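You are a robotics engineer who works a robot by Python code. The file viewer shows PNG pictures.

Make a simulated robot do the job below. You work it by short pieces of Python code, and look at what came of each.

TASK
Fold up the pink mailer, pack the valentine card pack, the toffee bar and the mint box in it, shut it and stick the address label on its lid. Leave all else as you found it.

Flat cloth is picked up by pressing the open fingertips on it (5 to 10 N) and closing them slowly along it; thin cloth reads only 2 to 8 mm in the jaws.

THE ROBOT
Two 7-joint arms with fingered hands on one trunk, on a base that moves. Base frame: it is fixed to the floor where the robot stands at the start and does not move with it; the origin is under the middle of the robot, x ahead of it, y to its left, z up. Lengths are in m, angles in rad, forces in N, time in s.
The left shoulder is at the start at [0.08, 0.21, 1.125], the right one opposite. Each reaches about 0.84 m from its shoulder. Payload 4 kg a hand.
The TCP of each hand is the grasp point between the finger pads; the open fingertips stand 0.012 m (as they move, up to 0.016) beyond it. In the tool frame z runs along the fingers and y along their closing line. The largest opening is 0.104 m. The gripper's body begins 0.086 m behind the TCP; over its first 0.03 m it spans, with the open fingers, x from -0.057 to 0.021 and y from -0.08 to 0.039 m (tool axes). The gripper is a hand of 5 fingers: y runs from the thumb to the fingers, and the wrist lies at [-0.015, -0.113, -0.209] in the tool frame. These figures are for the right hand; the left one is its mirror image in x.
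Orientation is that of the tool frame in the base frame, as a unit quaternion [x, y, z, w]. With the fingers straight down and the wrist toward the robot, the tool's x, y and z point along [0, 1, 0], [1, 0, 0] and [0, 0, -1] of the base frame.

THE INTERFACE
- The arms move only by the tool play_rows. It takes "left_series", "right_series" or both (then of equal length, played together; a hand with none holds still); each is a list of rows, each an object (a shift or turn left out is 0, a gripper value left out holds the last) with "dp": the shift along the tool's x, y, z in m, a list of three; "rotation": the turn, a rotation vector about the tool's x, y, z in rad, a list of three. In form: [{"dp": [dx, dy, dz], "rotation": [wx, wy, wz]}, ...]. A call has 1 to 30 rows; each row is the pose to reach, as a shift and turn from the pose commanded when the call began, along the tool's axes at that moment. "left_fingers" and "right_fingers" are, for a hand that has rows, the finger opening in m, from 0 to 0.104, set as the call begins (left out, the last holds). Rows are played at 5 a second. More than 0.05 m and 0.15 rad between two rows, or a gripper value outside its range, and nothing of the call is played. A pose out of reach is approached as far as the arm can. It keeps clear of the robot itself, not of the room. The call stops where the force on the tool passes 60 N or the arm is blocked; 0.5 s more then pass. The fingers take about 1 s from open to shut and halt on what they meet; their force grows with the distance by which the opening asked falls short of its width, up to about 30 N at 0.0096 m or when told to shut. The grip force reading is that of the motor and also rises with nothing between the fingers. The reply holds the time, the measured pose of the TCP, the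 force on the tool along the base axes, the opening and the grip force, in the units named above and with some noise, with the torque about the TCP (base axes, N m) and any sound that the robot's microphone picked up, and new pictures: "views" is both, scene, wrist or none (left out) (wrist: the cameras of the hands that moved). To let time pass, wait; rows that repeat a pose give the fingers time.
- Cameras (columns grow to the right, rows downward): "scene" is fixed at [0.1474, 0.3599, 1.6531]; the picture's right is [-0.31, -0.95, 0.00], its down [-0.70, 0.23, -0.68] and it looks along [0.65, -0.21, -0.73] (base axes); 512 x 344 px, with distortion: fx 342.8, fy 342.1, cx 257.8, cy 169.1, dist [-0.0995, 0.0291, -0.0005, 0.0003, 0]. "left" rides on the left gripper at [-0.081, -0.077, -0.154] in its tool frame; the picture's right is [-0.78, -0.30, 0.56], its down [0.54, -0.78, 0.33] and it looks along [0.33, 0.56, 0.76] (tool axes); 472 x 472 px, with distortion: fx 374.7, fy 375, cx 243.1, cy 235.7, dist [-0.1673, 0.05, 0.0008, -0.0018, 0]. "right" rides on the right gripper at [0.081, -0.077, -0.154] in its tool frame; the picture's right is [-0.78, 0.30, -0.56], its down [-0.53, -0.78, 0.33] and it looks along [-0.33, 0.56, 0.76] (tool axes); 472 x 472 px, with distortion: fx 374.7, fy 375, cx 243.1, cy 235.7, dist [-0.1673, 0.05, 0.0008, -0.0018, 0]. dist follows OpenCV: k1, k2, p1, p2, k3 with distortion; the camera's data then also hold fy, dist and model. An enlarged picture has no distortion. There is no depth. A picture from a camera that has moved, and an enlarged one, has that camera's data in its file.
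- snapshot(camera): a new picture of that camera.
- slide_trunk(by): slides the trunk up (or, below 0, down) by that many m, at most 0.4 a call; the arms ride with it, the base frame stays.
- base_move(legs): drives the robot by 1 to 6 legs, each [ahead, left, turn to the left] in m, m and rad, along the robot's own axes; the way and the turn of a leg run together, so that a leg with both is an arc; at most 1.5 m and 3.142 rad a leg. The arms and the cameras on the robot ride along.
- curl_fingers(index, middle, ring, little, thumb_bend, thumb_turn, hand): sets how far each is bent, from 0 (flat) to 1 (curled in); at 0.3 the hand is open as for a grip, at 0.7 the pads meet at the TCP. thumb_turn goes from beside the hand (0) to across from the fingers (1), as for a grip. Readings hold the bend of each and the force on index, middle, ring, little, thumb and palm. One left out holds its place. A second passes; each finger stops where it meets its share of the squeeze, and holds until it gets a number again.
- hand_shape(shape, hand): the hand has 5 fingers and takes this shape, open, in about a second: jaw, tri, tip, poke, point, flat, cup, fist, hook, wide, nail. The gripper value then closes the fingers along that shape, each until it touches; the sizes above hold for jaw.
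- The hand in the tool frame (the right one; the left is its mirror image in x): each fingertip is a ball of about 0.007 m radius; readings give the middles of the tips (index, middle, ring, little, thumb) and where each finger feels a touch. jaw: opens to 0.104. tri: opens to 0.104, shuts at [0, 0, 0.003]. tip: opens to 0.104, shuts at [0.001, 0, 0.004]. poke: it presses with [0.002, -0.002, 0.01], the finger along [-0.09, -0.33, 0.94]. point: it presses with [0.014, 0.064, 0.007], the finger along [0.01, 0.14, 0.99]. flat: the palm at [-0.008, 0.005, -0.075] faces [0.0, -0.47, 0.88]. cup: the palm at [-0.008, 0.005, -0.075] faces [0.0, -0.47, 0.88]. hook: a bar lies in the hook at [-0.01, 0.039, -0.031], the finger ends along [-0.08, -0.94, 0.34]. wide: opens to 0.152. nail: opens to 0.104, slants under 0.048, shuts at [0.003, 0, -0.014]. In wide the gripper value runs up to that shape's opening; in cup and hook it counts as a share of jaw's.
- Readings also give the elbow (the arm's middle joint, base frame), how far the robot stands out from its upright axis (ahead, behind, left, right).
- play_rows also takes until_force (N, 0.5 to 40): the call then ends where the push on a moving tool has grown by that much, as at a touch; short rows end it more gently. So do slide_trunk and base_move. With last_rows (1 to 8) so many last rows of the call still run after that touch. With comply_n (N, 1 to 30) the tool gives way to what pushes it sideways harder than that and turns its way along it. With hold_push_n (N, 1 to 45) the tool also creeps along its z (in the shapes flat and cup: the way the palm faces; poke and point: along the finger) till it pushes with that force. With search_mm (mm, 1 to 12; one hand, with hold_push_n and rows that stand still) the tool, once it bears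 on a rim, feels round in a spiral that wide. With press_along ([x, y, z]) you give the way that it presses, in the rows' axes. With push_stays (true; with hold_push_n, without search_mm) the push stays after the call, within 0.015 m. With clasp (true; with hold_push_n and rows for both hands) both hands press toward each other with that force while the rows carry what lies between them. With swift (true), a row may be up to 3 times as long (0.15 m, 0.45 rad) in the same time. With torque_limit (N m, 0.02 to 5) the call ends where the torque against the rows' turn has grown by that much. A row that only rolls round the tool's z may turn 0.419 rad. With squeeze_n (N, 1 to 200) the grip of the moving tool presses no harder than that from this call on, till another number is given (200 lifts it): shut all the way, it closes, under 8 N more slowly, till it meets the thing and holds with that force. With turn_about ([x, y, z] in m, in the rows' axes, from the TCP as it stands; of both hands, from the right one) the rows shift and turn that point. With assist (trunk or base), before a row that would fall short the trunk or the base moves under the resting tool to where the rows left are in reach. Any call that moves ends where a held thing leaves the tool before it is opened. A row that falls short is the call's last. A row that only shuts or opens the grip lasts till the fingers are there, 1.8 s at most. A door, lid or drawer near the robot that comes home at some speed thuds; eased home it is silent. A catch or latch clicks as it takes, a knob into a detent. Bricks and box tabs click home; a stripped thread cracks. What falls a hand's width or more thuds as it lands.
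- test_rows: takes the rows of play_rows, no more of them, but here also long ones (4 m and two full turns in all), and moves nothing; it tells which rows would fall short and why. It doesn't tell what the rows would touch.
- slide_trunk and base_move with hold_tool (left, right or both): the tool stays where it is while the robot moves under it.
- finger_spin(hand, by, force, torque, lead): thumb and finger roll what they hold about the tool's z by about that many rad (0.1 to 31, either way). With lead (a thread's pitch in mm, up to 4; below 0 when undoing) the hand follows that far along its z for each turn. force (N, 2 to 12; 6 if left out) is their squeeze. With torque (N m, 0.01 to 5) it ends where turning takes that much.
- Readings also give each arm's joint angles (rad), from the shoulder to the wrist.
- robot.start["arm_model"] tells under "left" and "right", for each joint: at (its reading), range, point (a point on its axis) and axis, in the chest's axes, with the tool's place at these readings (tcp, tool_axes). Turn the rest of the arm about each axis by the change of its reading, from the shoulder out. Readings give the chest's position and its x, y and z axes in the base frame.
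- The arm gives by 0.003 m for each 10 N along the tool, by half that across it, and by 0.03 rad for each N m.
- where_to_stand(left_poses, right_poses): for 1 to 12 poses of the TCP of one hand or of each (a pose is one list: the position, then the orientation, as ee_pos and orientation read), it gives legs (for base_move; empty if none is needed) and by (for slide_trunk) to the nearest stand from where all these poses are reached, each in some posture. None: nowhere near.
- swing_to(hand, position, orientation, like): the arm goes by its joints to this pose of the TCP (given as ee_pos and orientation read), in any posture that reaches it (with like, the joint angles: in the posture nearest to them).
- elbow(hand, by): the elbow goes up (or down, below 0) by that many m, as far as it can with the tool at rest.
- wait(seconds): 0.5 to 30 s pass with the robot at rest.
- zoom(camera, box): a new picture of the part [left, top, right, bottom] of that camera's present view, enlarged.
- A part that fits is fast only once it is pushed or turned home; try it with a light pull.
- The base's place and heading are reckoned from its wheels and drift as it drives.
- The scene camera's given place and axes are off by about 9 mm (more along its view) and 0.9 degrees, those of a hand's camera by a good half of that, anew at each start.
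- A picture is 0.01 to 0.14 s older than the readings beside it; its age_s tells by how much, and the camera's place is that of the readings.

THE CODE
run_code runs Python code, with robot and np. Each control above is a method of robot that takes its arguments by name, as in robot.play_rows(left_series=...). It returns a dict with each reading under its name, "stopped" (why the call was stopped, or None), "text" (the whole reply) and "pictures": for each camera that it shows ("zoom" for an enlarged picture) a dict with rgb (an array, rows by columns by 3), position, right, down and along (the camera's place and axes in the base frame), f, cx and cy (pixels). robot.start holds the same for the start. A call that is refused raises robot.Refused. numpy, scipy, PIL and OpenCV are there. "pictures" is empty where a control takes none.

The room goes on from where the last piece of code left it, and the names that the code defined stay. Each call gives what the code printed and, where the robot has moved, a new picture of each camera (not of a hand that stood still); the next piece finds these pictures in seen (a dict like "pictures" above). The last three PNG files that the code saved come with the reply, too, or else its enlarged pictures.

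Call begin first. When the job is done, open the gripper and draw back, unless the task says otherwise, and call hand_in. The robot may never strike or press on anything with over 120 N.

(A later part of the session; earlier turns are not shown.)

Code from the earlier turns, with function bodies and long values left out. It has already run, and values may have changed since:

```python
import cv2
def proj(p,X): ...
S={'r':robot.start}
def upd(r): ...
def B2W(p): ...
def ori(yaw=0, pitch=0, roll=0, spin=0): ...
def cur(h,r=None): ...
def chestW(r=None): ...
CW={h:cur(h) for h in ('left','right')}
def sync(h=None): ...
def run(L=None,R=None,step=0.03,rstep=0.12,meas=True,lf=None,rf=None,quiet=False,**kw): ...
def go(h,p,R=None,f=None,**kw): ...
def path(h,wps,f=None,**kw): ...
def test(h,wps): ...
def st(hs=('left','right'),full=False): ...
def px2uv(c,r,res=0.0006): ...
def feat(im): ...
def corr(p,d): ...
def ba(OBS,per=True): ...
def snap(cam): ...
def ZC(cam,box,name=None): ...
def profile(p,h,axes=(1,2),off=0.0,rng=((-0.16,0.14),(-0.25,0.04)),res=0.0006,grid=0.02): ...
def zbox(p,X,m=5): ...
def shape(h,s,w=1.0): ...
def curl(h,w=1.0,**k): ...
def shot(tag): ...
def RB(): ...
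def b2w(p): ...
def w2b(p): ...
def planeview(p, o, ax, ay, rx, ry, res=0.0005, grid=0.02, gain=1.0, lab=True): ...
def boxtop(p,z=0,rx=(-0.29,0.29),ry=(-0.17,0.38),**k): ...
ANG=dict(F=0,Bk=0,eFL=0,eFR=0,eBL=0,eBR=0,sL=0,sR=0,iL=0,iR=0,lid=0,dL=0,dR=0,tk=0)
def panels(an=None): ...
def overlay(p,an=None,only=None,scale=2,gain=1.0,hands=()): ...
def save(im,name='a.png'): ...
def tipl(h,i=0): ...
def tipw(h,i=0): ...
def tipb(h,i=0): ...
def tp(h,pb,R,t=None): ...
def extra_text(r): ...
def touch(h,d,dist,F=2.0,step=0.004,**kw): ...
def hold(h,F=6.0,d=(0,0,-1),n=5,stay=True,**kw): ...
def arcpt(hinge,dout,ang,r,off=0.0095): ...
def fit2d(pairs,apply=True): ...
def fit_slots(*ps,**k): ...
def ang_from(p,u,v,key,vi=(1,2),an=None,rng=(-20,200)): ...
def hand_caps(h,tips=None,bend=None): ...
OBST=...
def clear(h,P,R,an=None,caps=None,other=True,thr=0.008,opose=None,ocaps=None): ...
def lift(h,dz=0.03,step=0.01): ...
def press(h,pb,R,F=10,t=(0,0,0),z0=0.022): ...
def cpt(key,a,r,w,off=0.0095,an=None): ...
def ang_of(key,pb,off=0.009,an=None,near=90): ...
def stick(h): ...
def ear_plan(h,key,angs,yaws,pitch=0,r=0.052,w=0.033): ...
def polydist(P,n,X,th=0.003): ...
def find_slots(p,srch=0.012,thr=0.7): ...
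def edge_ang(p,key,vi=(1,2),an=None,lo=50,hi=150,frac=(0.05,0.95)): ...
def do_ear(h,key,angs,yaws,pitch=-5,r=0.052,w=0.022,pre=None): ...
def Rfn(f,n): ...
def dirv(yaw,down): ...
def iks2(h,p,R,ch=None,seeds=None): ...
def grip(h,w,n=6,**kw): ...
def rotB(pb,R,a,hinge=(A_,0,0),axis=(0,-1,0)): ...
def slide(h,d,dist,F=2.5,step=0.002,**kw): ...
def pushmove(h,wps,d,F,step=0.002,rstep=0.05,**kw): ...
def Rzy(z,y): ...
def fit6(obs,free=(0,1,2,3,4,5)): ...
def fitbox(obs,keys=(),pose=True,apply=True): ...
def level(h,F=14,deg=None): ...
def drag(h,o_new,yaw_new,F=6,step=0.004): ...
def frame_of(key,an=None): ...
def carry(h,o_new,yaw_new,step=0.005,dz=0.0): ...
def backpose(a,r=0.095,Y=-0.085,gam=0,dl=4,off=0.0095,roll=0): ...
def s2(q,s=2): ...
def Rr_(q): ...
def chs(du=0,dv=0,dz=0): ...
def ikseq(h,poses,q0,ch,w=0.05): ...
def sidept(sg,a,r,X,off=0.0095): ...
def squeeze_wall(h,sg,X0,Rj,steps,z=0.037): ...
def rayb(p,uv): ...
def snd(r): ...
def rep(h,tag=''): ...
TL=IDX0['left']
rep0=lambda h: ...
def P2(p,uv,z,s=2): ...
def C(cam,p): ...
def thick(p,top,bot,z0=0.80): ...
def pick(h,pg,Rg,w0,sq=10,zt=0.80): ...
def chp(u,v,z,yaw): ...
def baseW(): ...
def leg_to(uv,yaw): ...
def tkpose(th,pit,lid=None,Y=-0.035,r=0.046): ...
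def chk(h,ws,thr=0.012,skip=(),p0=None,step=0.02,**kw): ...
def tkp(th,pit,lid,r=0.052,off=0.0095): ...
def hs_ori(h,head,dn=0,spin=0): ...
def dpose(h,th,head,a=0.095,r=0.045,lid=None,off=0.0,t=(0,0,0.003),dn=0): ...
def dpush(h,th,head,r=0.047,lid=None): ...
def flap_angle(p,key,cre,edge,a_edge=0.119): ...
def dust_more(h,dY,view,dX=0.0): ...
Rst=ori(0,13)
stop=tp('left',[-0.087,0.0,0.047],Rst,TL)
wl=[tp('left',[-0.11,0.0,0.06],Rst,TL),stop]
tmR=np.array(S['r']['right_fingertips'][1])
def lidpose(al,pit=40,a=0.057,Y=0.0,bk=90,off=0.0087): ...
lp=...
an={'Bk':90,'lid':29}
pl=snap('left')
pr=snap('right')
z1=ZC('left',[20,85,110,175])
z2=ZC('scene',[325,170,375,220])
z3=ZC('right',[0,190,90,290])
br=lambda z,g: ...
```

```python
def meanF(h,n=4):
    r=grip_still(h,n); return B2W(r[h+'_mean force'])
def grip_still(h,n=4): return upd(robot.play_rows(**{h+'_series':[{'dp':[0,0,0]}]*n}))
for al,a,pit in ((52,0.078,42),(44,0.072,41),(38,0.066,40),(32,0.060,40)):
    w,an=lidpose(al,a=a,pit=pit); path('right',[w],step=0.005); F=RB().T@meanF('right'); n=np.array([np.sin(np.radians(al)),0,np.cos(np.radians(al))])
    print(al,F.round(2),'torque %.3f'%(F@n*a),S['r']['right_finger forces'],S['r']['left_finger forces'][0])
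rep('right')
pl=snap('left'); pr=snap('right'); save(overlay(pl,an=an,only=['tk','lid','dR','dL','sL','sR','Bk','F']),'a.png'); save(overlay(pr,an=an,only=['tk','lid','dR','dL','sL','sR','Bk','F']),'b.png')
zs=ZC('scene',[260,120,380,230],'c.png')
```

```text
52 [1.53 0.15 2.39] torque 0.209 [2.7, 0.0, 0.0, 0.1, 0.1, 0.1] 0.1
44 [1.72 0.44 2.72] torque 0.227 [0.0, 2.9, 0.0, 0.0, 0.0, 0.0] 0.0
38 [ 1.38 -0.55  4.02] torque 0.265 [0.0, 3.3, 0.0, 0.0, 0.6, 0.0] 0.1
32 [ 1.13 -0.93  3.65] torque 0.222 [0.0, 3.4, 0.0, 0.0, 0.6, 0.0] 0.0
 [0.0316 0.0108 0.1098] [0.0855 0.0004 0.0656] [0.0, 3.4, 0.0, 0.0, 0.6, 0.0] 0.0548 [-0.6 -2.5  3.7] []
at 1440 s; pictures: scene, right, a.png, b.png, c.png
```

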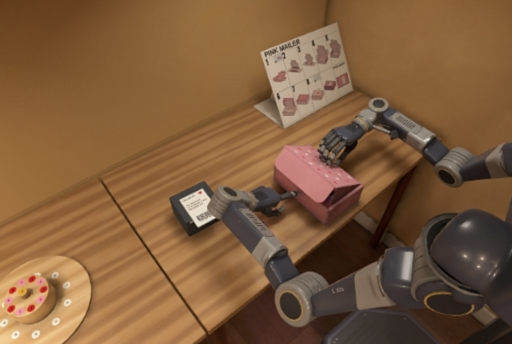

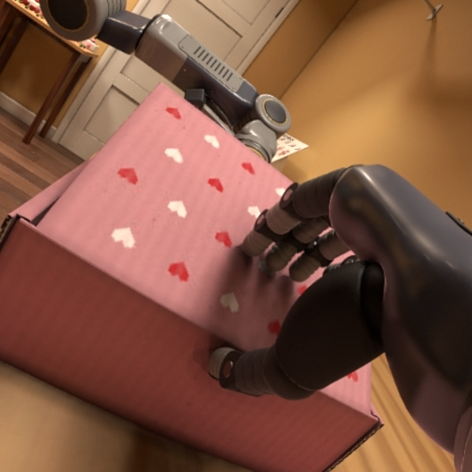

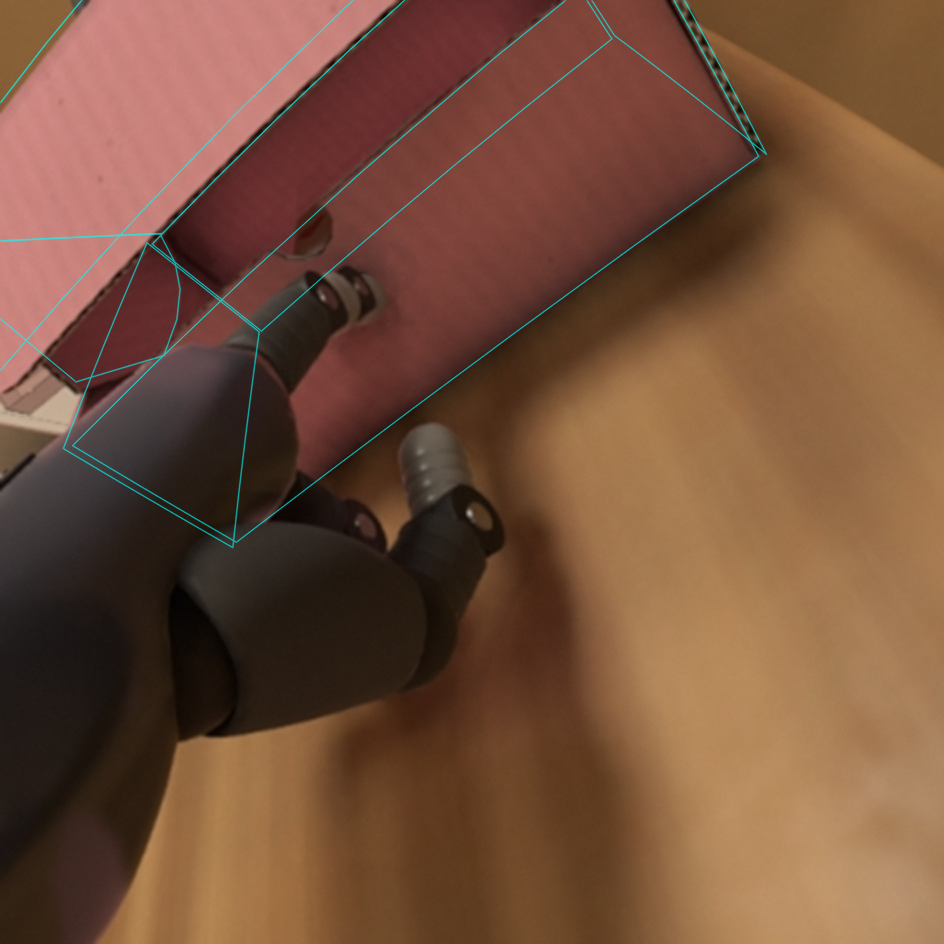

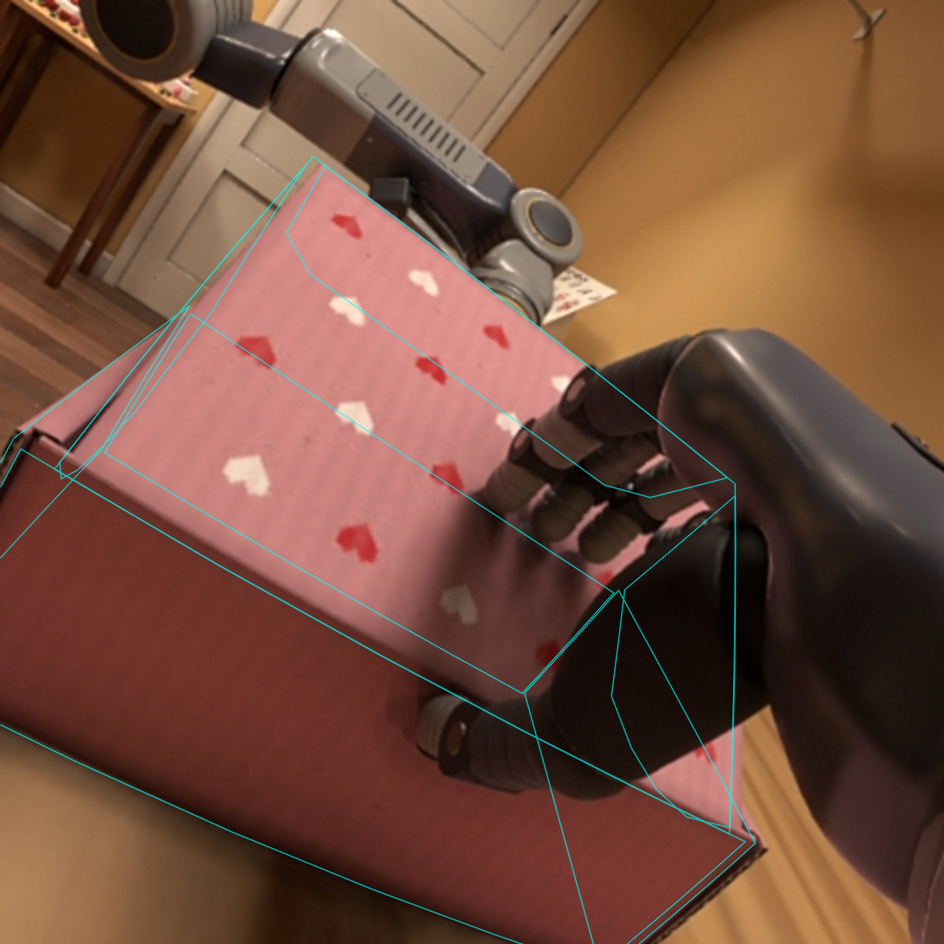

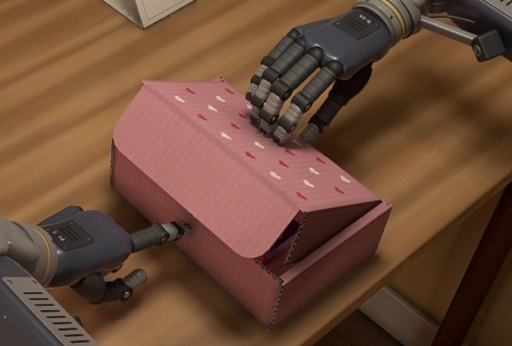

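```python
ANG.update(Bk=89,lid=61)
Rst=ori(0,8)
wl=[tp('left',[-0.135,0.0,0.05],ori(0,13),TL),tp('left',[-0.135,0.0,0.125],Rst,TL),tp('left',[-0.112,0.0,0.128],Rst,TL)]
chk('left',wl,thr=0.015)
path('left',wl,step=0.012); rep0('left'); rep('right')
pl=snap('left'); pr=snap('right'); save(overlay(pl,only=['tk','lid','dR','dL','sL','sR','Bk','F']),'a.png')
zs=ZC('scene',[260,120,380,230]); save(overlay(zs,only=['tk','lid','dR','sR','F']),'c.png')
```

```text
path clear
[-0.112  -0.0026  0.128 ] [0.0, 0.0, 0.1, 0.0, 0.1, 0.1] [0.0, 1.0, 1.0, 1.0, 0.98, 0.87] [0.642, 0.894, -0.737, 1.121, 1.363, -1.693, -1.354]
 [0.031  0.0104 0.1104] [0.0849 0.0002 0.0667] [0.1, 2.5, 0.0, 0.0, 0.4, 0.1] 0.0543 [-0.6 -1.3  2.5] []
at 1443 s; pictures: scene, left, a.png, c.png
```

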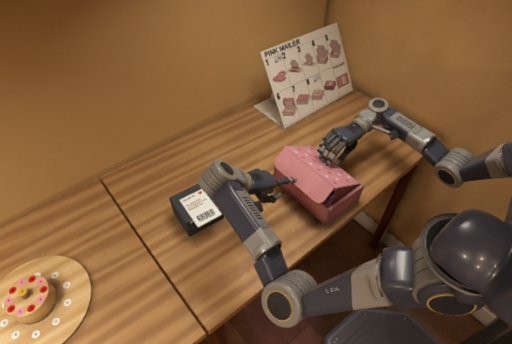

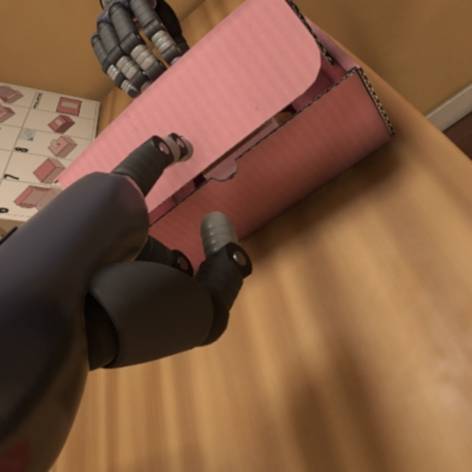

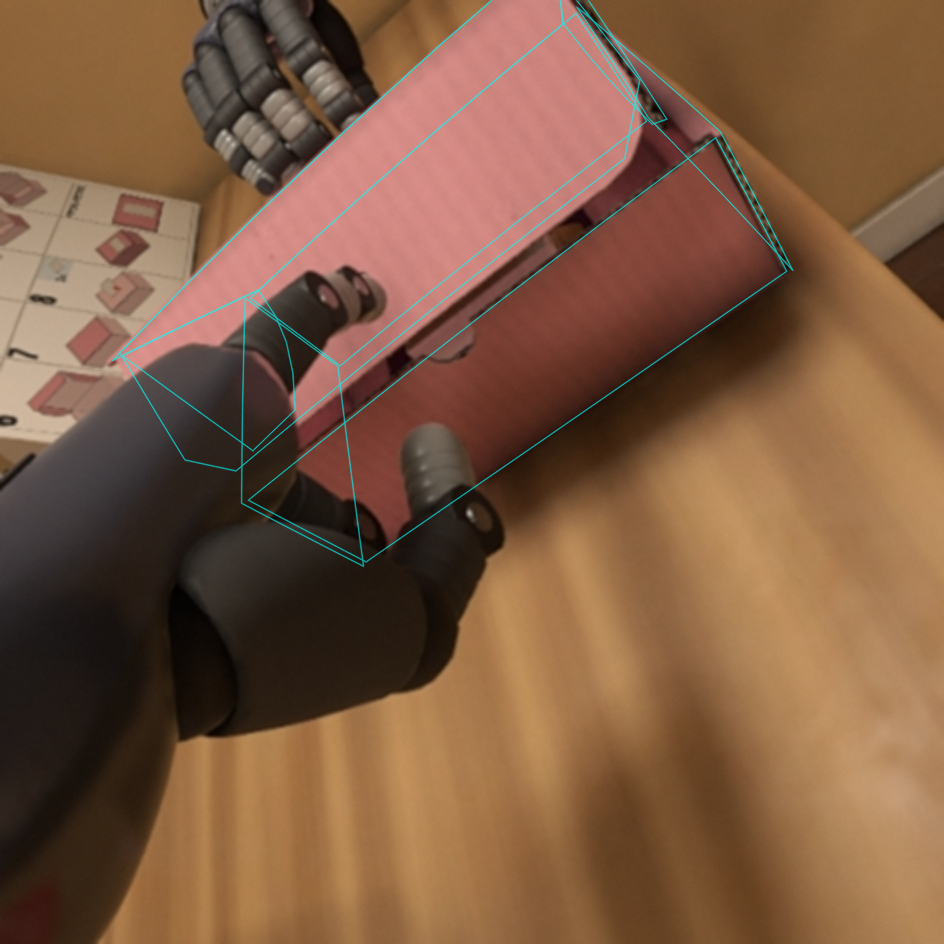

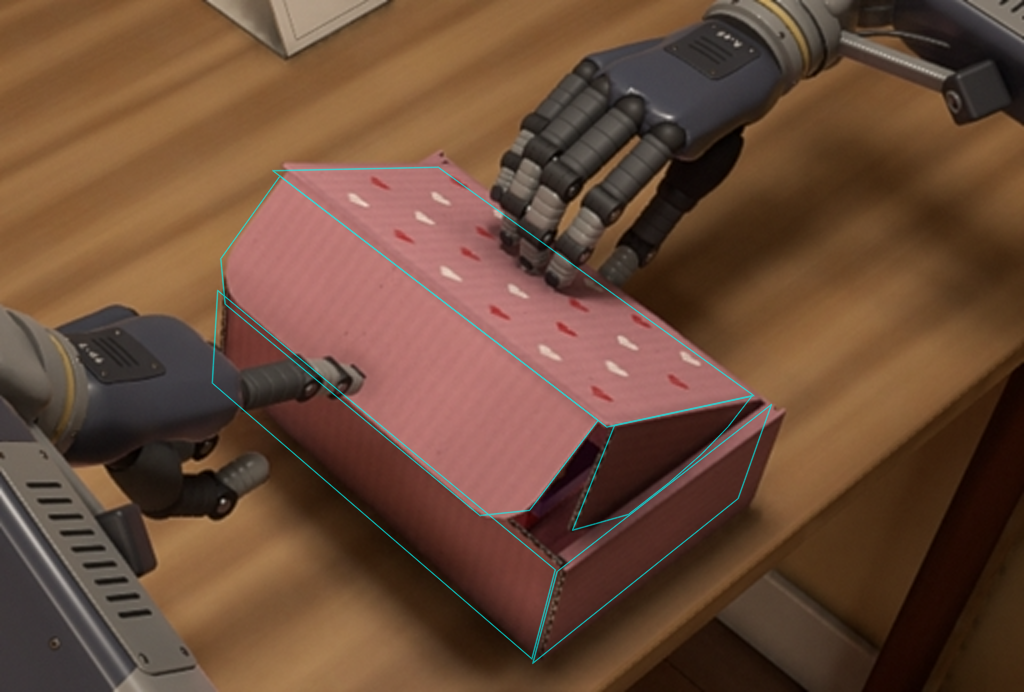

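```python
def tkL(th,r=0.048,off=0.0087,an=None): return tp('left',cpt('tk',th,r,0.102,off=off,an=an),Rst,TL)
ws=[tkL(th) for th in (70,80,90,100)]
path('left',ws+ws[-1:],step=0.004); rep0('left'); rep('right'); print(cpt('tk',100,0.048,0.102,off=0.0087))
pl=snap('left'); save(overlay(pl,an={'tk':100},only=['tk','lid','dR','sR','F']),'a.png')
zs=ZC('scene',[290,170,370,230]); save(np.clip(zs['rgb']*1.4,0,255).astype(np.uint8),'c.png')
z1=ZC('left',[270,0,400,130]); save(np.clip(z1['rgb']*1.4,0,255).astype(np.uint8),'b.png')
```

```text
[-0.0743 -0.0009  0.1096] [3.8, 0.0, 0.0, 0.0, 0.0, 0.0] [0.0, 1.0, 1.0, 1.0, 0.98, 0.87] [0.572, 0.853, -0.75, 1.107, 1.332, -1.616, -1.34]
 [0.0331 0.01   0.1105] [ 0.087  -0.0007  0.0667] [0.0, 4.3, 0.0, 0.0, 0.3, 0.1] 0.055 [ 0.4 -3.5  4.6] []
[-0.0759  0.      0.1044]
at 1447 s; pictures: scene, left, a.png, c.png, b.png
```

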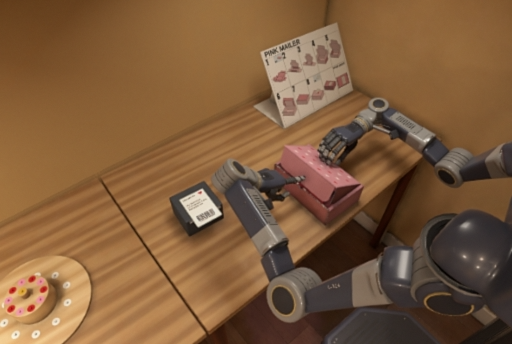

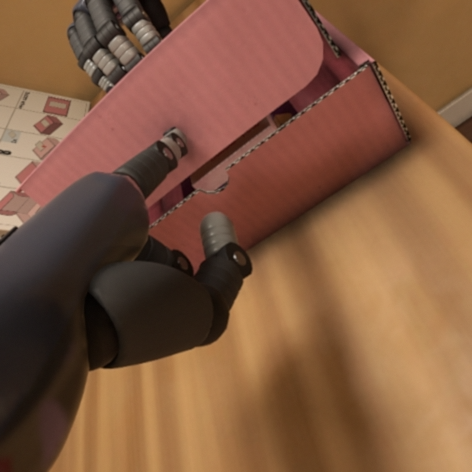

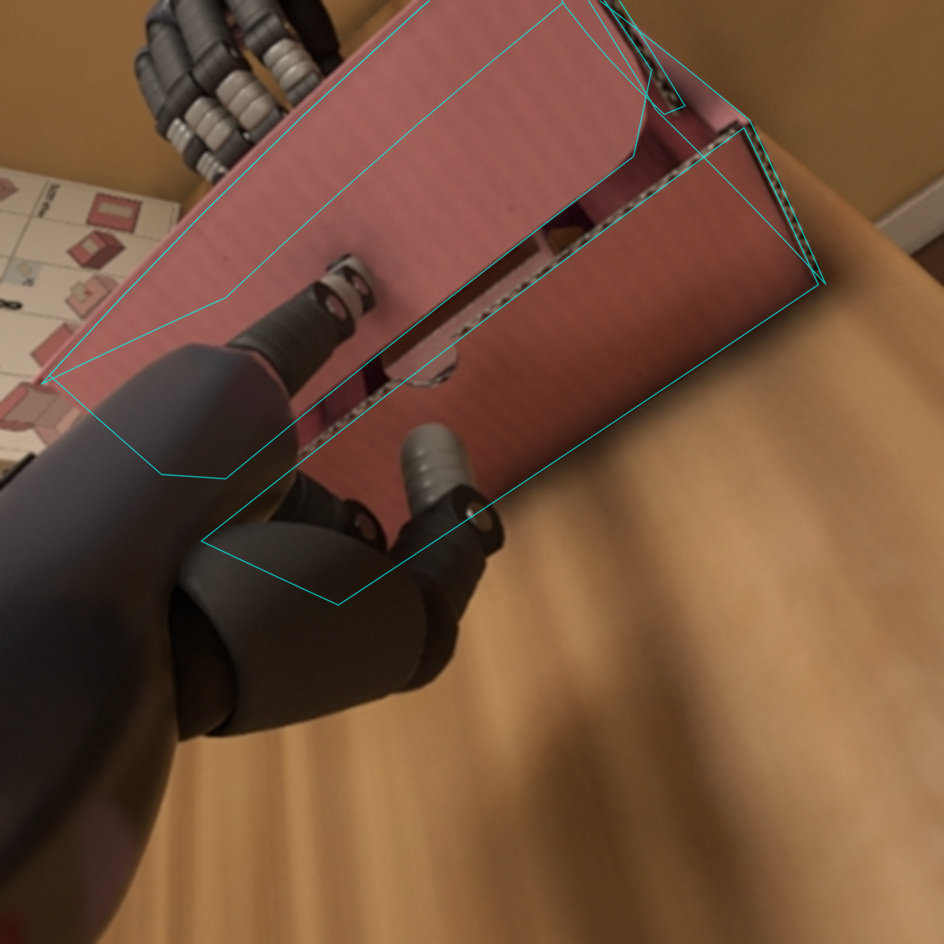

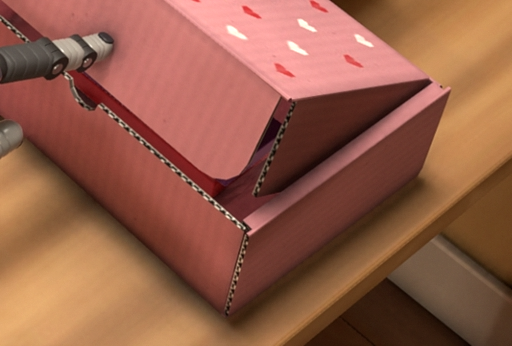

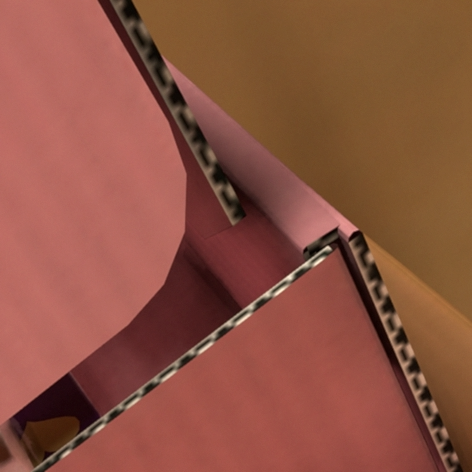

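```python
def edge_off(views):
    """views: list of (pic, px on wall top edge, px on tuck edge); solves dX,dz of the tuck edge from the wall's top edge"""
    A=[];b=[]
    for p,uw,ut in views:
        c,dw=rayb(p,uw); _,dt=rayb(p,ut)
        rng=np.linalg.norm((np.array([-0.0765,0,0.072])-c)[[0,2]])
        aw=np.arctan2(dw[2],dw[0]); at=np.arctan2(dt[2],dt[0])
        A.append([-np.sin(aw),np.cos(aw)]); b.append((at-aw)*rng); print('elev %.0f gap %.4f'%(np.degrees(aw),b[-1]))
    return np.linalg.lstsq(np.array(A),np.array(b),rcond=None)[0]
print(edge_off([(z1,(130,403),(60,371)),(zs,(175,169),(185,159))]))
```

```text
elev -36 gap 0.0124
elev -56 gap 0.0072
[-0.0034  0.0177]
at 1447 s; pictures: none, as the robot has not moved
```

```python
w=tkL(107); path('left',[w,w,w],step=0.003); rep0('left'); rep('right')
z1=ZC('left',[270,0,400,130]); zs=ZC('scene',[290,170,370,230])
sync('right'); PR,RR=CW['right']
for dz,lid,r_ in ((0.004,65,0.044),(0.008,69,0.038)):
    w=tkL(107,r=r_,an={'lid':lid})
    run(L=[w]*3,R=[(PR-[0,0,dz],RR)]*3,step=0.003,meas=False); rep0('left'); rep('right')
z2=ZC('left',[270,0,400,130]); zs2=ZC('scene',[290,170,370,230])
save(np.hstack([br(z1,1.4),br(z2,1.4)]),'a.png'); save(np.hstack([br(zs,1.4),br(zs2,1.4)]),'b.png')
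```

```text
[-0.0657  0.0009  0.1088] [3.6, 0.1, 0.1, 0.0, 0.0, 0.1] [0.0, 1.0, 1.0, 1.0, 0.98, 0.87] [0.56, 0.85, -0.754, 1.107, 1.321, -1.607, -1.33]
 [0.0322 0.01   0.1104] [ 0.0856 -0.0007  0.0663] [0.0, 4.3, 0.1, 0.1, 0.0, 0.0] 0.0547 [-0.3 -3.6  2.7] []
[-0.0664  0.0001  0.1014] [4.2, 0.0, 0.1, 0.0, 0.0, 0.1] [0.0, 1.0, 1.0, 1.0, 0.98, 0.87] [0.56, 0.841, -0.756, 1.094, 1.316, -1.599, -1.346]
 [0.0303 0.01   0.1081] [ 0.086  -0.0011  0.0626] [0.1, 5.7, 0.0, 0.0, 0.3, 0.0] 0.0555 [-0.8 -2.2  5.9] []
[-0.0682 -0.0002  0.0943] [2.9, 0.0, 0.1, 0.0, 0.0, 0.0] [0.0, 1.0, 1.0, 1.0, 0.98, 0.87] [0.56, 0.836, -0.759, 1.089, 1.309, -1.59, -1.353]
 [0.031  0.0102 0.1046] [0.0864 0.0002 0.06  ] [0.1, 6.5, 0.0, 0.0, 0.3, 0.0] 0.0564 [-0.9 -2.5  6.4] []
at 1451 s; pictures: scene, right, left, a.png, b.png
```

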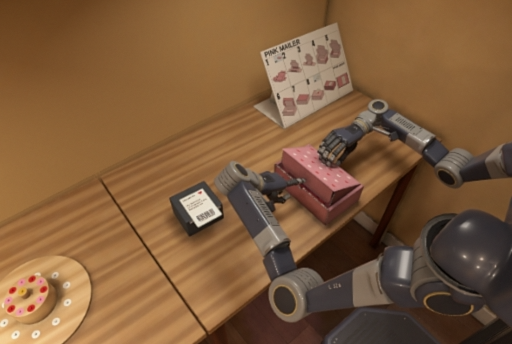

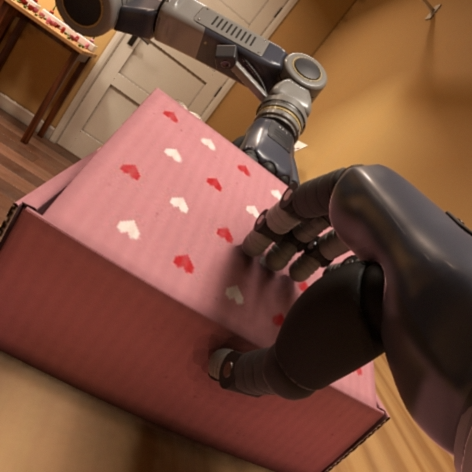

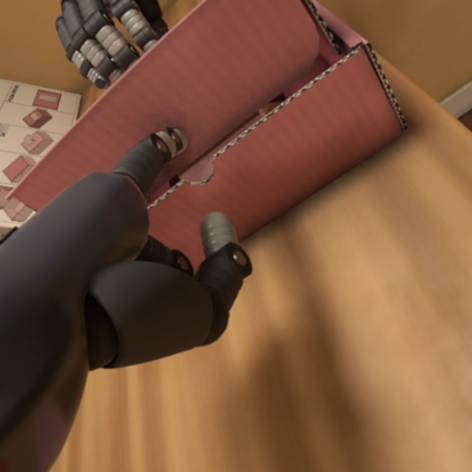

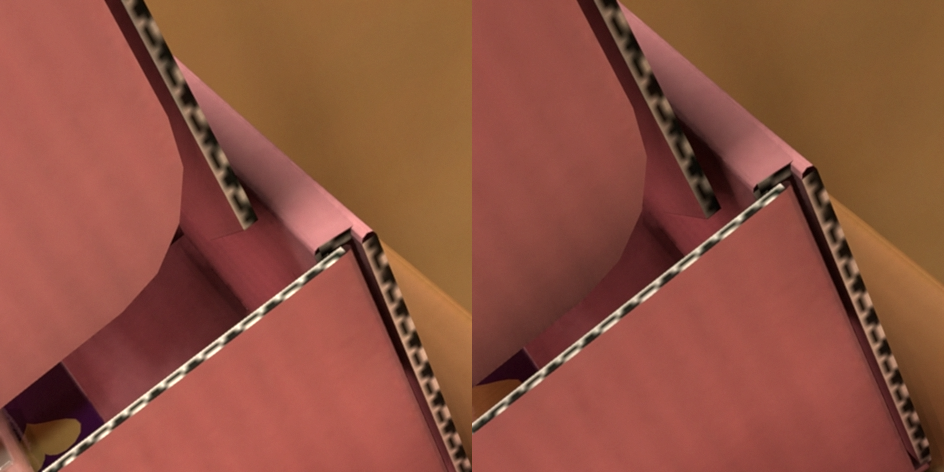

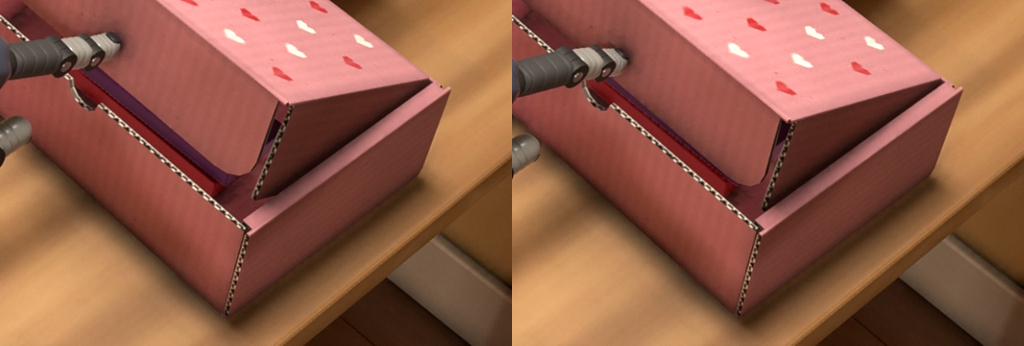

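```python
print(edge_off([(z2,(130,335),(60,342)),(zs2,(175,169),(185,168))]))
sync('left'); PL,RL=CW['left']
run(L=[(PL+RB()@np.array([-0.006,0,0.0]),RL)]*3,R=[(PR-[0,0,0.0115],RR)]*3,step=0.003,meas=False); rep0('left'); rep('right')
run(L=[(PL+RB()@np.array([-0.009,0,0.0]),RL)]*3,R=[(PR-[0,0,0.015],RR)]*3,step=0.003,meas=False); rep0('left'); rep('right')
z1=ZC('left',[270,0,400,130]); zs=ZC('scene',[290,170,370,230])
run(L=[(PL+RB()@np.array([-0.035,0,0.01]),RL)],step=0.005,meas=False); rep0('left'); rep('right')
z2=ZC('left',[270,0,400,130]); zs2=ZC('scene',[290,170,370,230])
save(np.hstack([br(z1,1.4),br(z2,1.4)]),'a.png'); save(np.hstack([br(zs,1.4),br(zs2,1.4)]),'b.png')
```

```text
elev -34 gap 0.0064
elev -56 gap 0.0036
[-0.0016  0.0088]
[-0.0749 -0.0013  0.0898] [2.7, 0.0, 0.1, 0.0, 0.1, 0.1] [0.0, 1.0, 1.0, 1.0, 0.98, 0.87] [0.572, 0.836, -0.756, 1.089, 1.311, -1.602, -1.363]
 [0.0299 0.0094 0.1026] [ 0.0865 -0.0015  0.058 ] [0.1, 4.6, 0.0, 0.0, 0.6, 0.0] 0.0555 [ 0.2 -1.4  3.6] []
[-0.081  -0.0009  0.0918] [0.0, 0.0, 0.0, 0.0, 0.0, 0.0] [0.0, 1.0, 1.0, 1.0, 0.98, 0.87] [0.576, 0.84, -0.754, 1.087, 1.312, -1.607, -1.365]
 [0.0313 0.01   0.0981] [ 0.0868 -0.0011  0.0532] [0.0, 3.8, 0.0, 0.0, 1.6, 0.0] 0.055 [-0.2 -1.4  4.6] []
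[-0.1057 -0.0005  0.1001] [0.0, 0.0, 0.1, 0.0, 0.0, 0.0] [0.0, 1.0, 1.0, 1.0, 0.98, 0.87] [0.616, 0.862, -0.735, 1.077, 1.323, -1.66, -1.393]
 [0.032  0.0099 0.0968] [ 0.087  -0.0008  0.0527] [0.0, 3.3, 0.0, 0.0, 1.4, 0.1] 0.0549 [-0.8 -1.8  4.6] []
at 1456 s; pictures: scene, right, left, a.png, b.png
```

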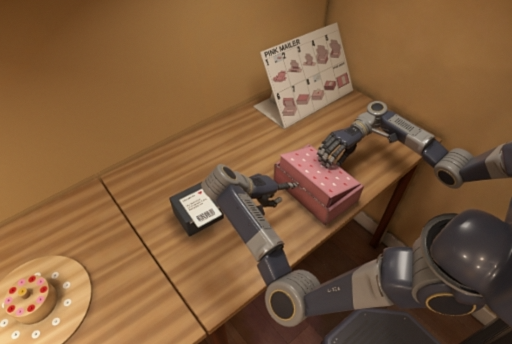

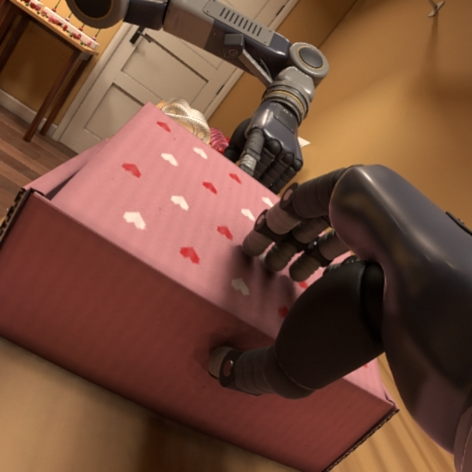

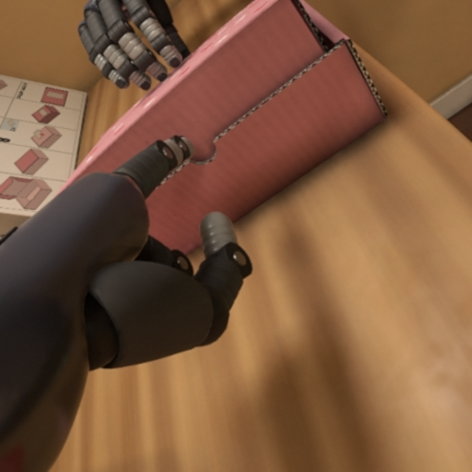

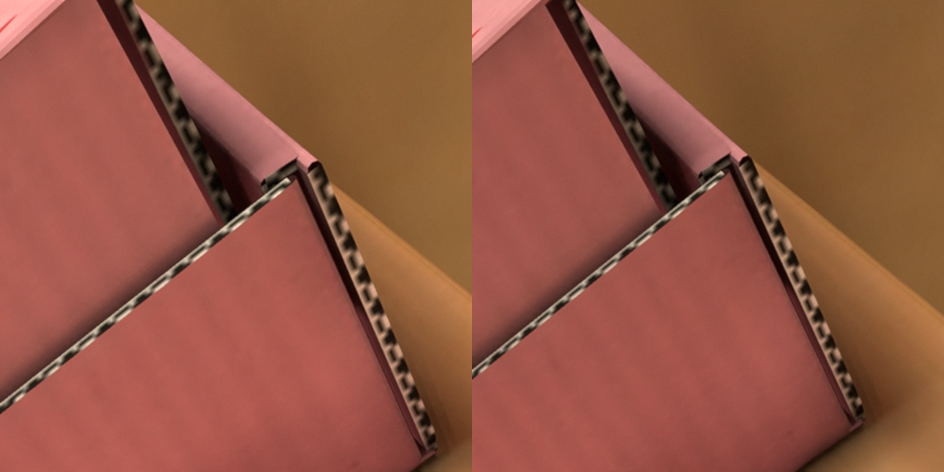

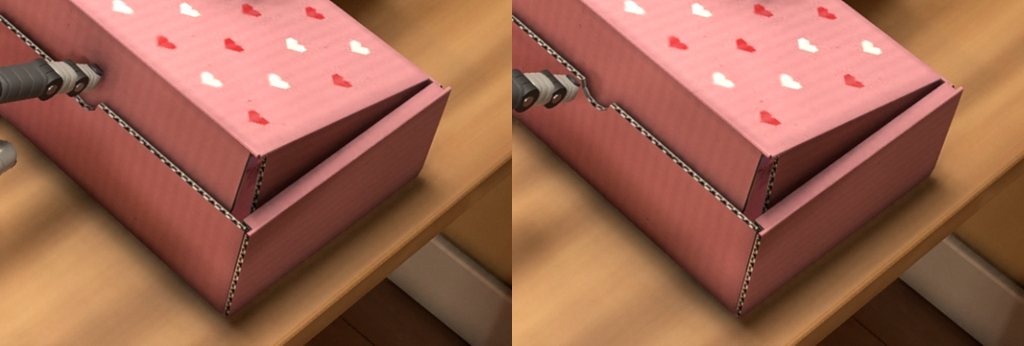

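```python
for dz in (0.019,0.023,0.027,0.030):
    run(R=[(PR-[0,0,dz]+RB()@np.array([0.002,0,0]),RR)]*4,step=0.003,meas=False); rep('right',dz)
    if S['r']['right_finger forces'][1]+S['r']['right_finger forces'][0]>9: break
z2=ZC('left',[270,0,400,130]); zs2=ZC('scene',[270,140,370,230])
save(br(z2,1.4),'a.png'); save(br(zs2,1.3),'b.png')
```

```text
0.019 [0.0304 0.0108 0.0939] [ 0.0866 -0.0008  0.0489] [0.1, 3.5, 0.0, 0.0, 0.2, 0.0] 0.0556 [-0.5 -0.6  4.4] []
0.023 [0.0317 0.0118 0.0895] [0.0865 0.001  0.0453] [0.0, 3.6, 0.0, 0.0, 0.1, 0.0] 0.0551 [ 1.7 -0.3  3.8] []
0.027 [0.0333 0.0102 0.0854] [ 0.0879 -0.0005  0.041 ] [0.4, 6.8, 0.0, 0.1, 0.1, 0.0] 0.0555 [0.2 0.  6.9] []
0.03 [0.0323 0.0101 0.0819] [ 0.0869 -0.0004  0.0375] [0.1, 5.9, 0.1, 0.1, 0.0, 0.0] 0.0546 [0.4 0.3 5.4] []
at 1461 s; pictures: scene, right, a.png, b.png
```

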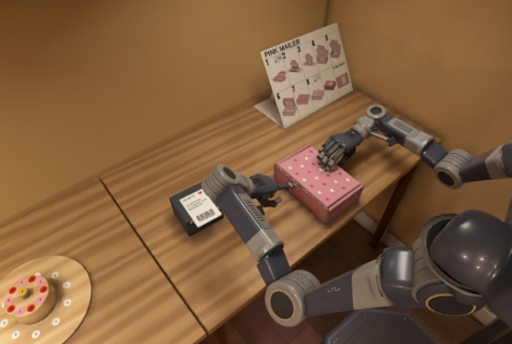

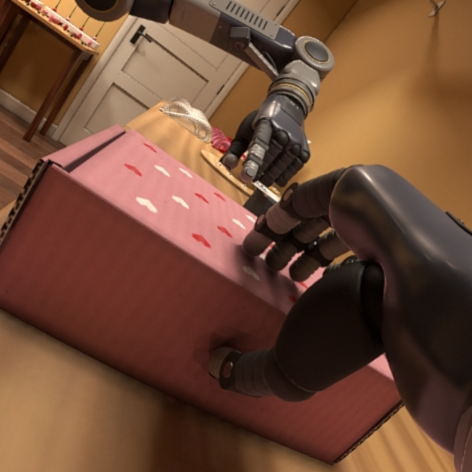

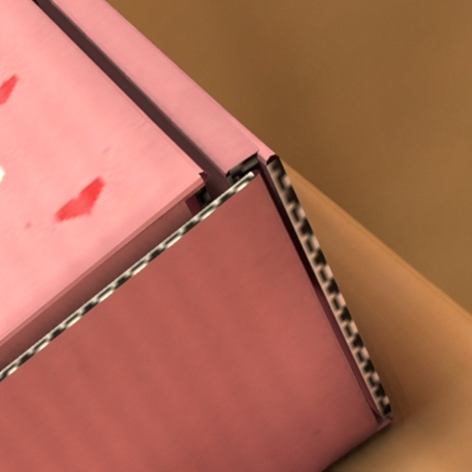

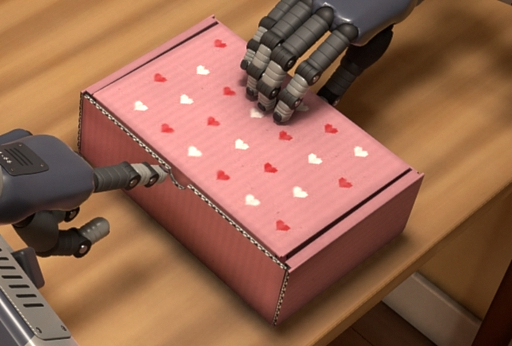

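```python
Rp_=ori(0,-15)
ws=[tp('left',[-0.10,0,0.12],ori(0,0),TL),tp('left',[-0.058,0,0.10],Rp_,TL)]
path('left',ws,step=0.012,rstep=0.08)
r=touch('left',[0,0,-1],0.026,F=3.0,step=0.002,quiet=True); rep0('left'); print(r['stopped']); st('left')
z1=ZC('scene',[270,140,370,230])
P,R=cur('right'); go('right',P+RB()@np.array([0.006,0,0.03]),R,step=0.005)
lift('left',0.03,step=0.005)
upd(robot.wait(seconds=2))
z2=ZC('scene',[270,140,370,230]); save(np.hstack([br(z1,1.3),br(z2,1.3)]),'a.png')
ANG.update(Bk=88,lid=92,tk=90)
pl=snap('left'); save(overlay(pl,only=['lid','sR','F']),'b.png')
```

```text
[-0.0572 -0.0002  0.0748] [1.0, 0.0, 0.1, 0.0, 0.0, 0.1] [0.0, 1.0, 1.0, 1.0, 0.98, 0.87] [0.461, 0.97, -0.911, 1.211, 1.089, -1.66, -1.052]
stopped in row 13 (left hand): the force on the tool changed by as much as was asked; the commanded pose now lies on the row's line, as far along as the tool got
left p [ 0.7082 -0.1379  0.8761] z [-0.01  0.26 -0.97] y [ 0.04 -0.97 -0.26] F [-0.4 -0.1 -0.2] w 0.0518 ff [1.0, 0.0, 0.1, 0.0, 0.0, 0.1]
at 1471 s; pictures: scene, right, left, a.png, b.png
```

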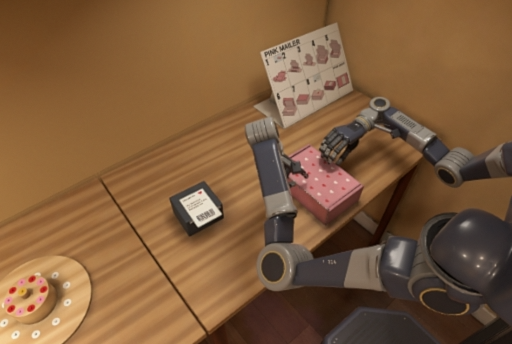

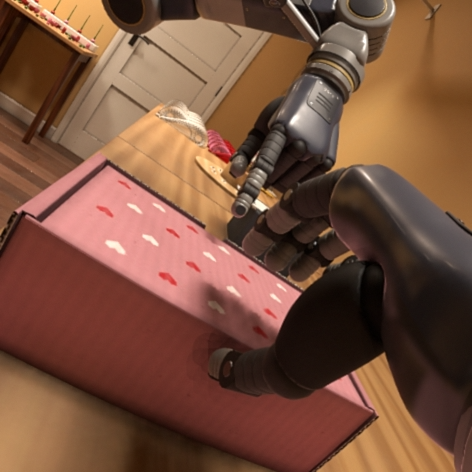

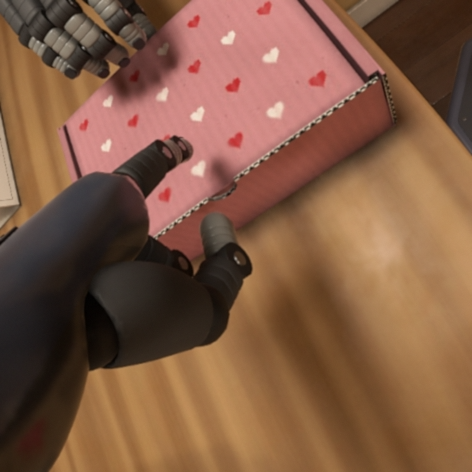

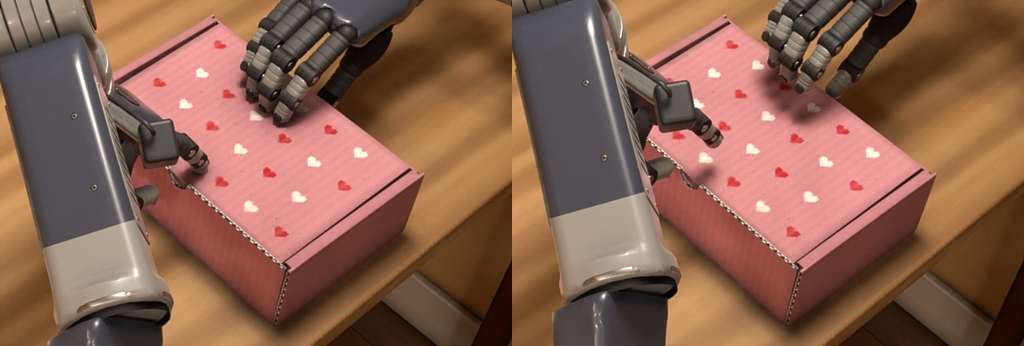

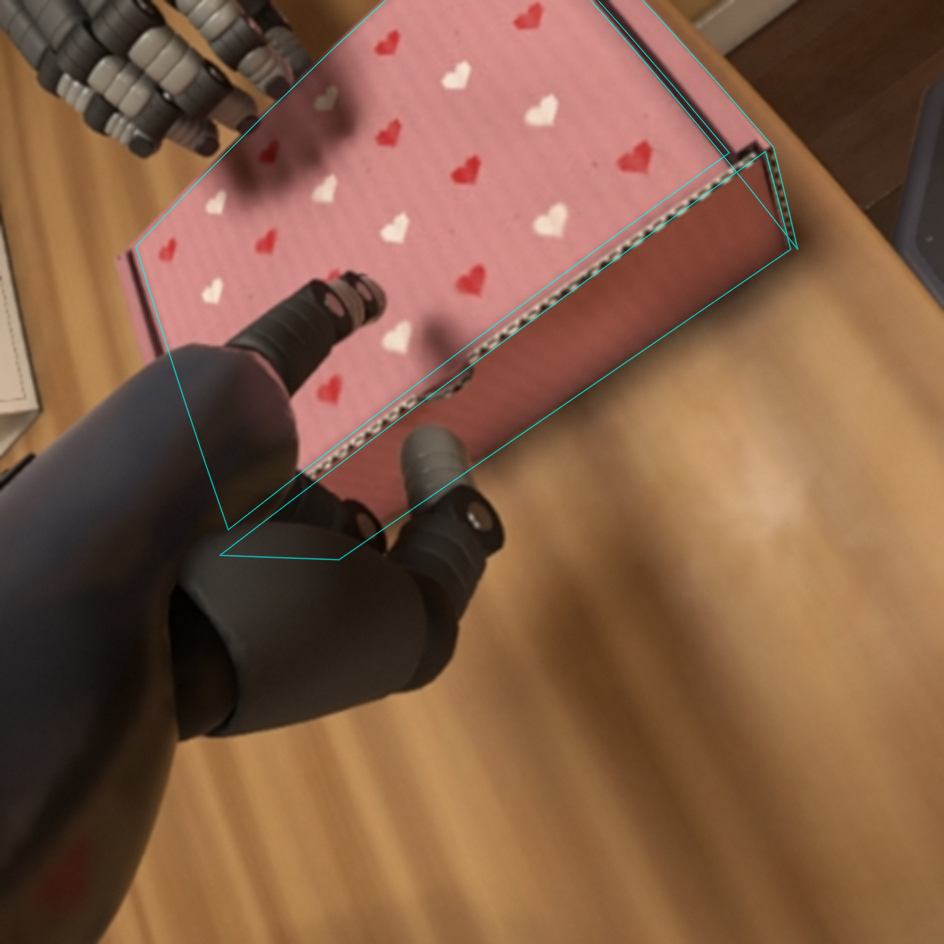

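```python
run(L=[(cur('left')[0]+[0,0.02,0.06],cur('left')[1]),([0.62,-0.02,0.99],ori(-45,10))],R=[([0.70,-0.42,0.96],ori(88,25)),([0.66,-0.50,0.99],ori(70,10))],step=0.02,rstep=0.1)
shape('left','jaw',1.5)
ws=[([0.66,0.07,0.96],ori(0,25))]; print(test('left',ws)); path('left',ws,f=0.06)
st(full=True)
z1=ZC('scene',[305,60,355,105],'a.png')
z2=ZC('scene',[160,170,235,245],'b.png')
pl=snap('left'); save(cv2.resize(pl['rgb'],None,fx=2,fy=2,interpolation=cv2.INTER_CUBIC),'c.png')
```

```text
every row is in reach
left fingertips at the last pose, as now bent (base frame): [[0.647, 0.303, 0.982], [0.643, 0.32, 0.982], [0.636, 0.335, 0.986], [0.621, 0.346, 1.002], [0.545, 0.273, 0.934]]
left p [0.6573 0.0691 0.9586] z [ 0.42  0.   -0.91] y [0.91 0.   0.42] F [-0.5 -0.1  0.6] w 0.0597 ff [0.0, 0.1, 0.1, 0.0, 0.0, 0.0]
   j [1.086, 0.243, -0.492, 2.044, 0.614, -1.265, -0.408] elbow [ 0.2677 -0.0256  0.8983] bend [0.47, 0.47, 0.47, 0.47, 0.47, 1.0]
right p [ 0.6599 -0.4991  0.9891] z [ 0.06  0.17 -0.98] y [0.34 0.92 0.18] F [-0.3 -0.3  0.3] w 0.0561 ff [0.1, 0.0, 0.0, 0.1, 0.0, 0.0]
   j [0.756, 0.813, -0.536, 1.569, 1.302, -1.824, -0.883] elbow [ 0.3969 -0.6441  0.9739] bend [0.49, 0.49, 0.49, 0.49, 0.47, 1.0]
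at 1479 s; pictures: scene, right, left, a.png, b.png, c.png
```

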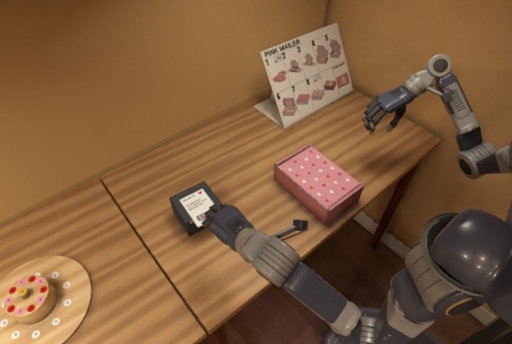

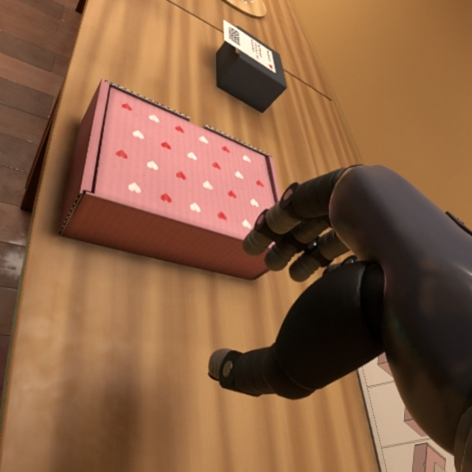

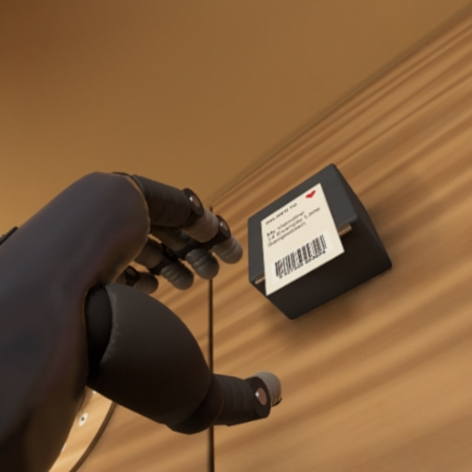

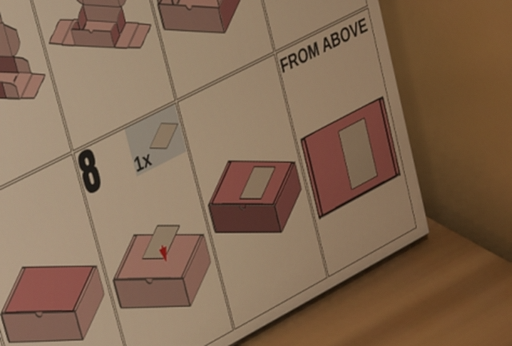

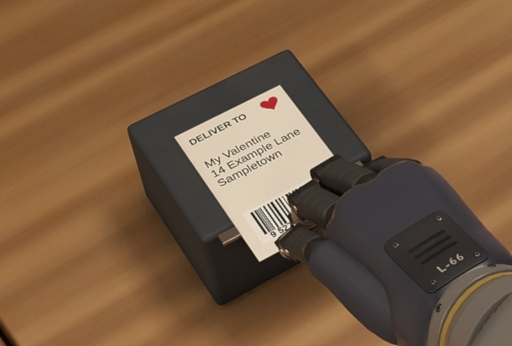

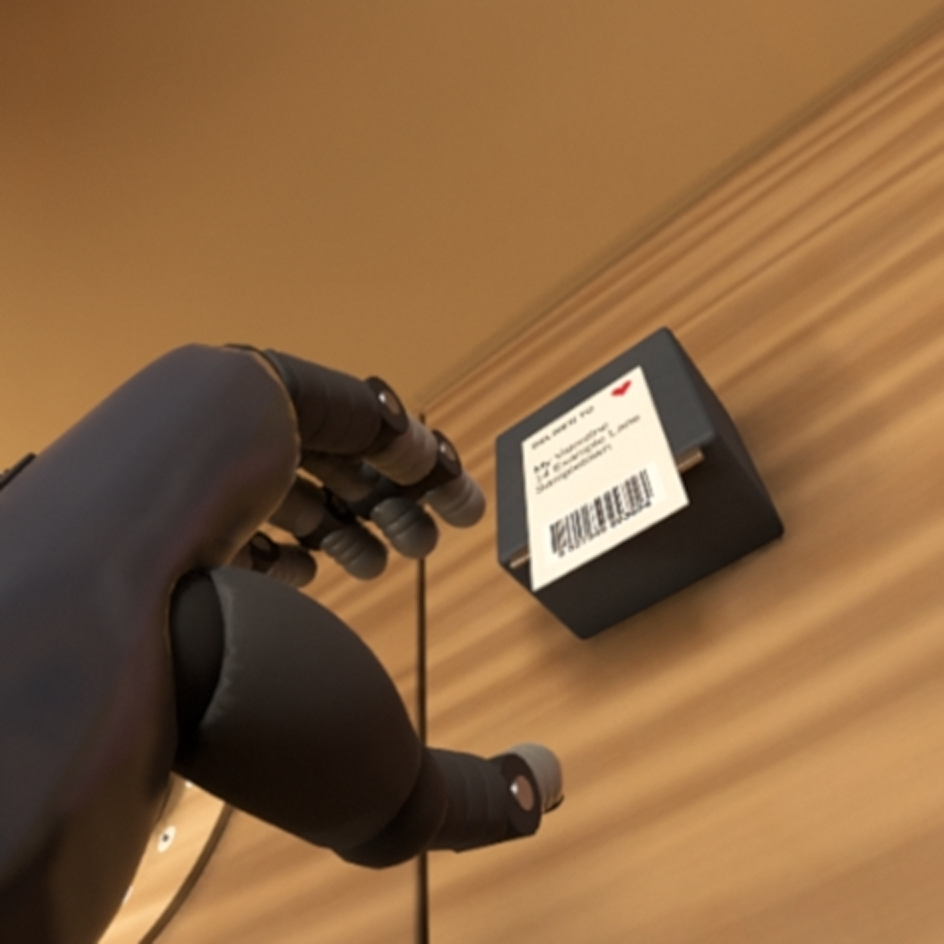

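```python
print(OBST)
pl=snap('left'); ps=snap('scene')
save(pl['rgb'],'l.png') if False else None
print(proj(pl,[0.81,0.055,0.878]),proj(ps,[0.81,0.055,0.878]))
```

```text
{'dispenser': ([0.787, -0.01, 0.8], [0.904, 0.115, 0.878]), 'card': ([0.985, -0.88, 0.8], [1.15, -0.41, 1.12]), 'wallR': ([-1, -1.5, 0], [2, -0.87, 2]), 'table': ([0.548, -0.88, 0.76], [1.22, 1.0, 0.8]), 'label': ([0.755, 0.011, 0.875], [0.876, 0.097, 0.88])}
[[301.6618 233.8587]] [[201.044  208.5144]]
at 1479 s; pictures: none, as the robot has not moved
```

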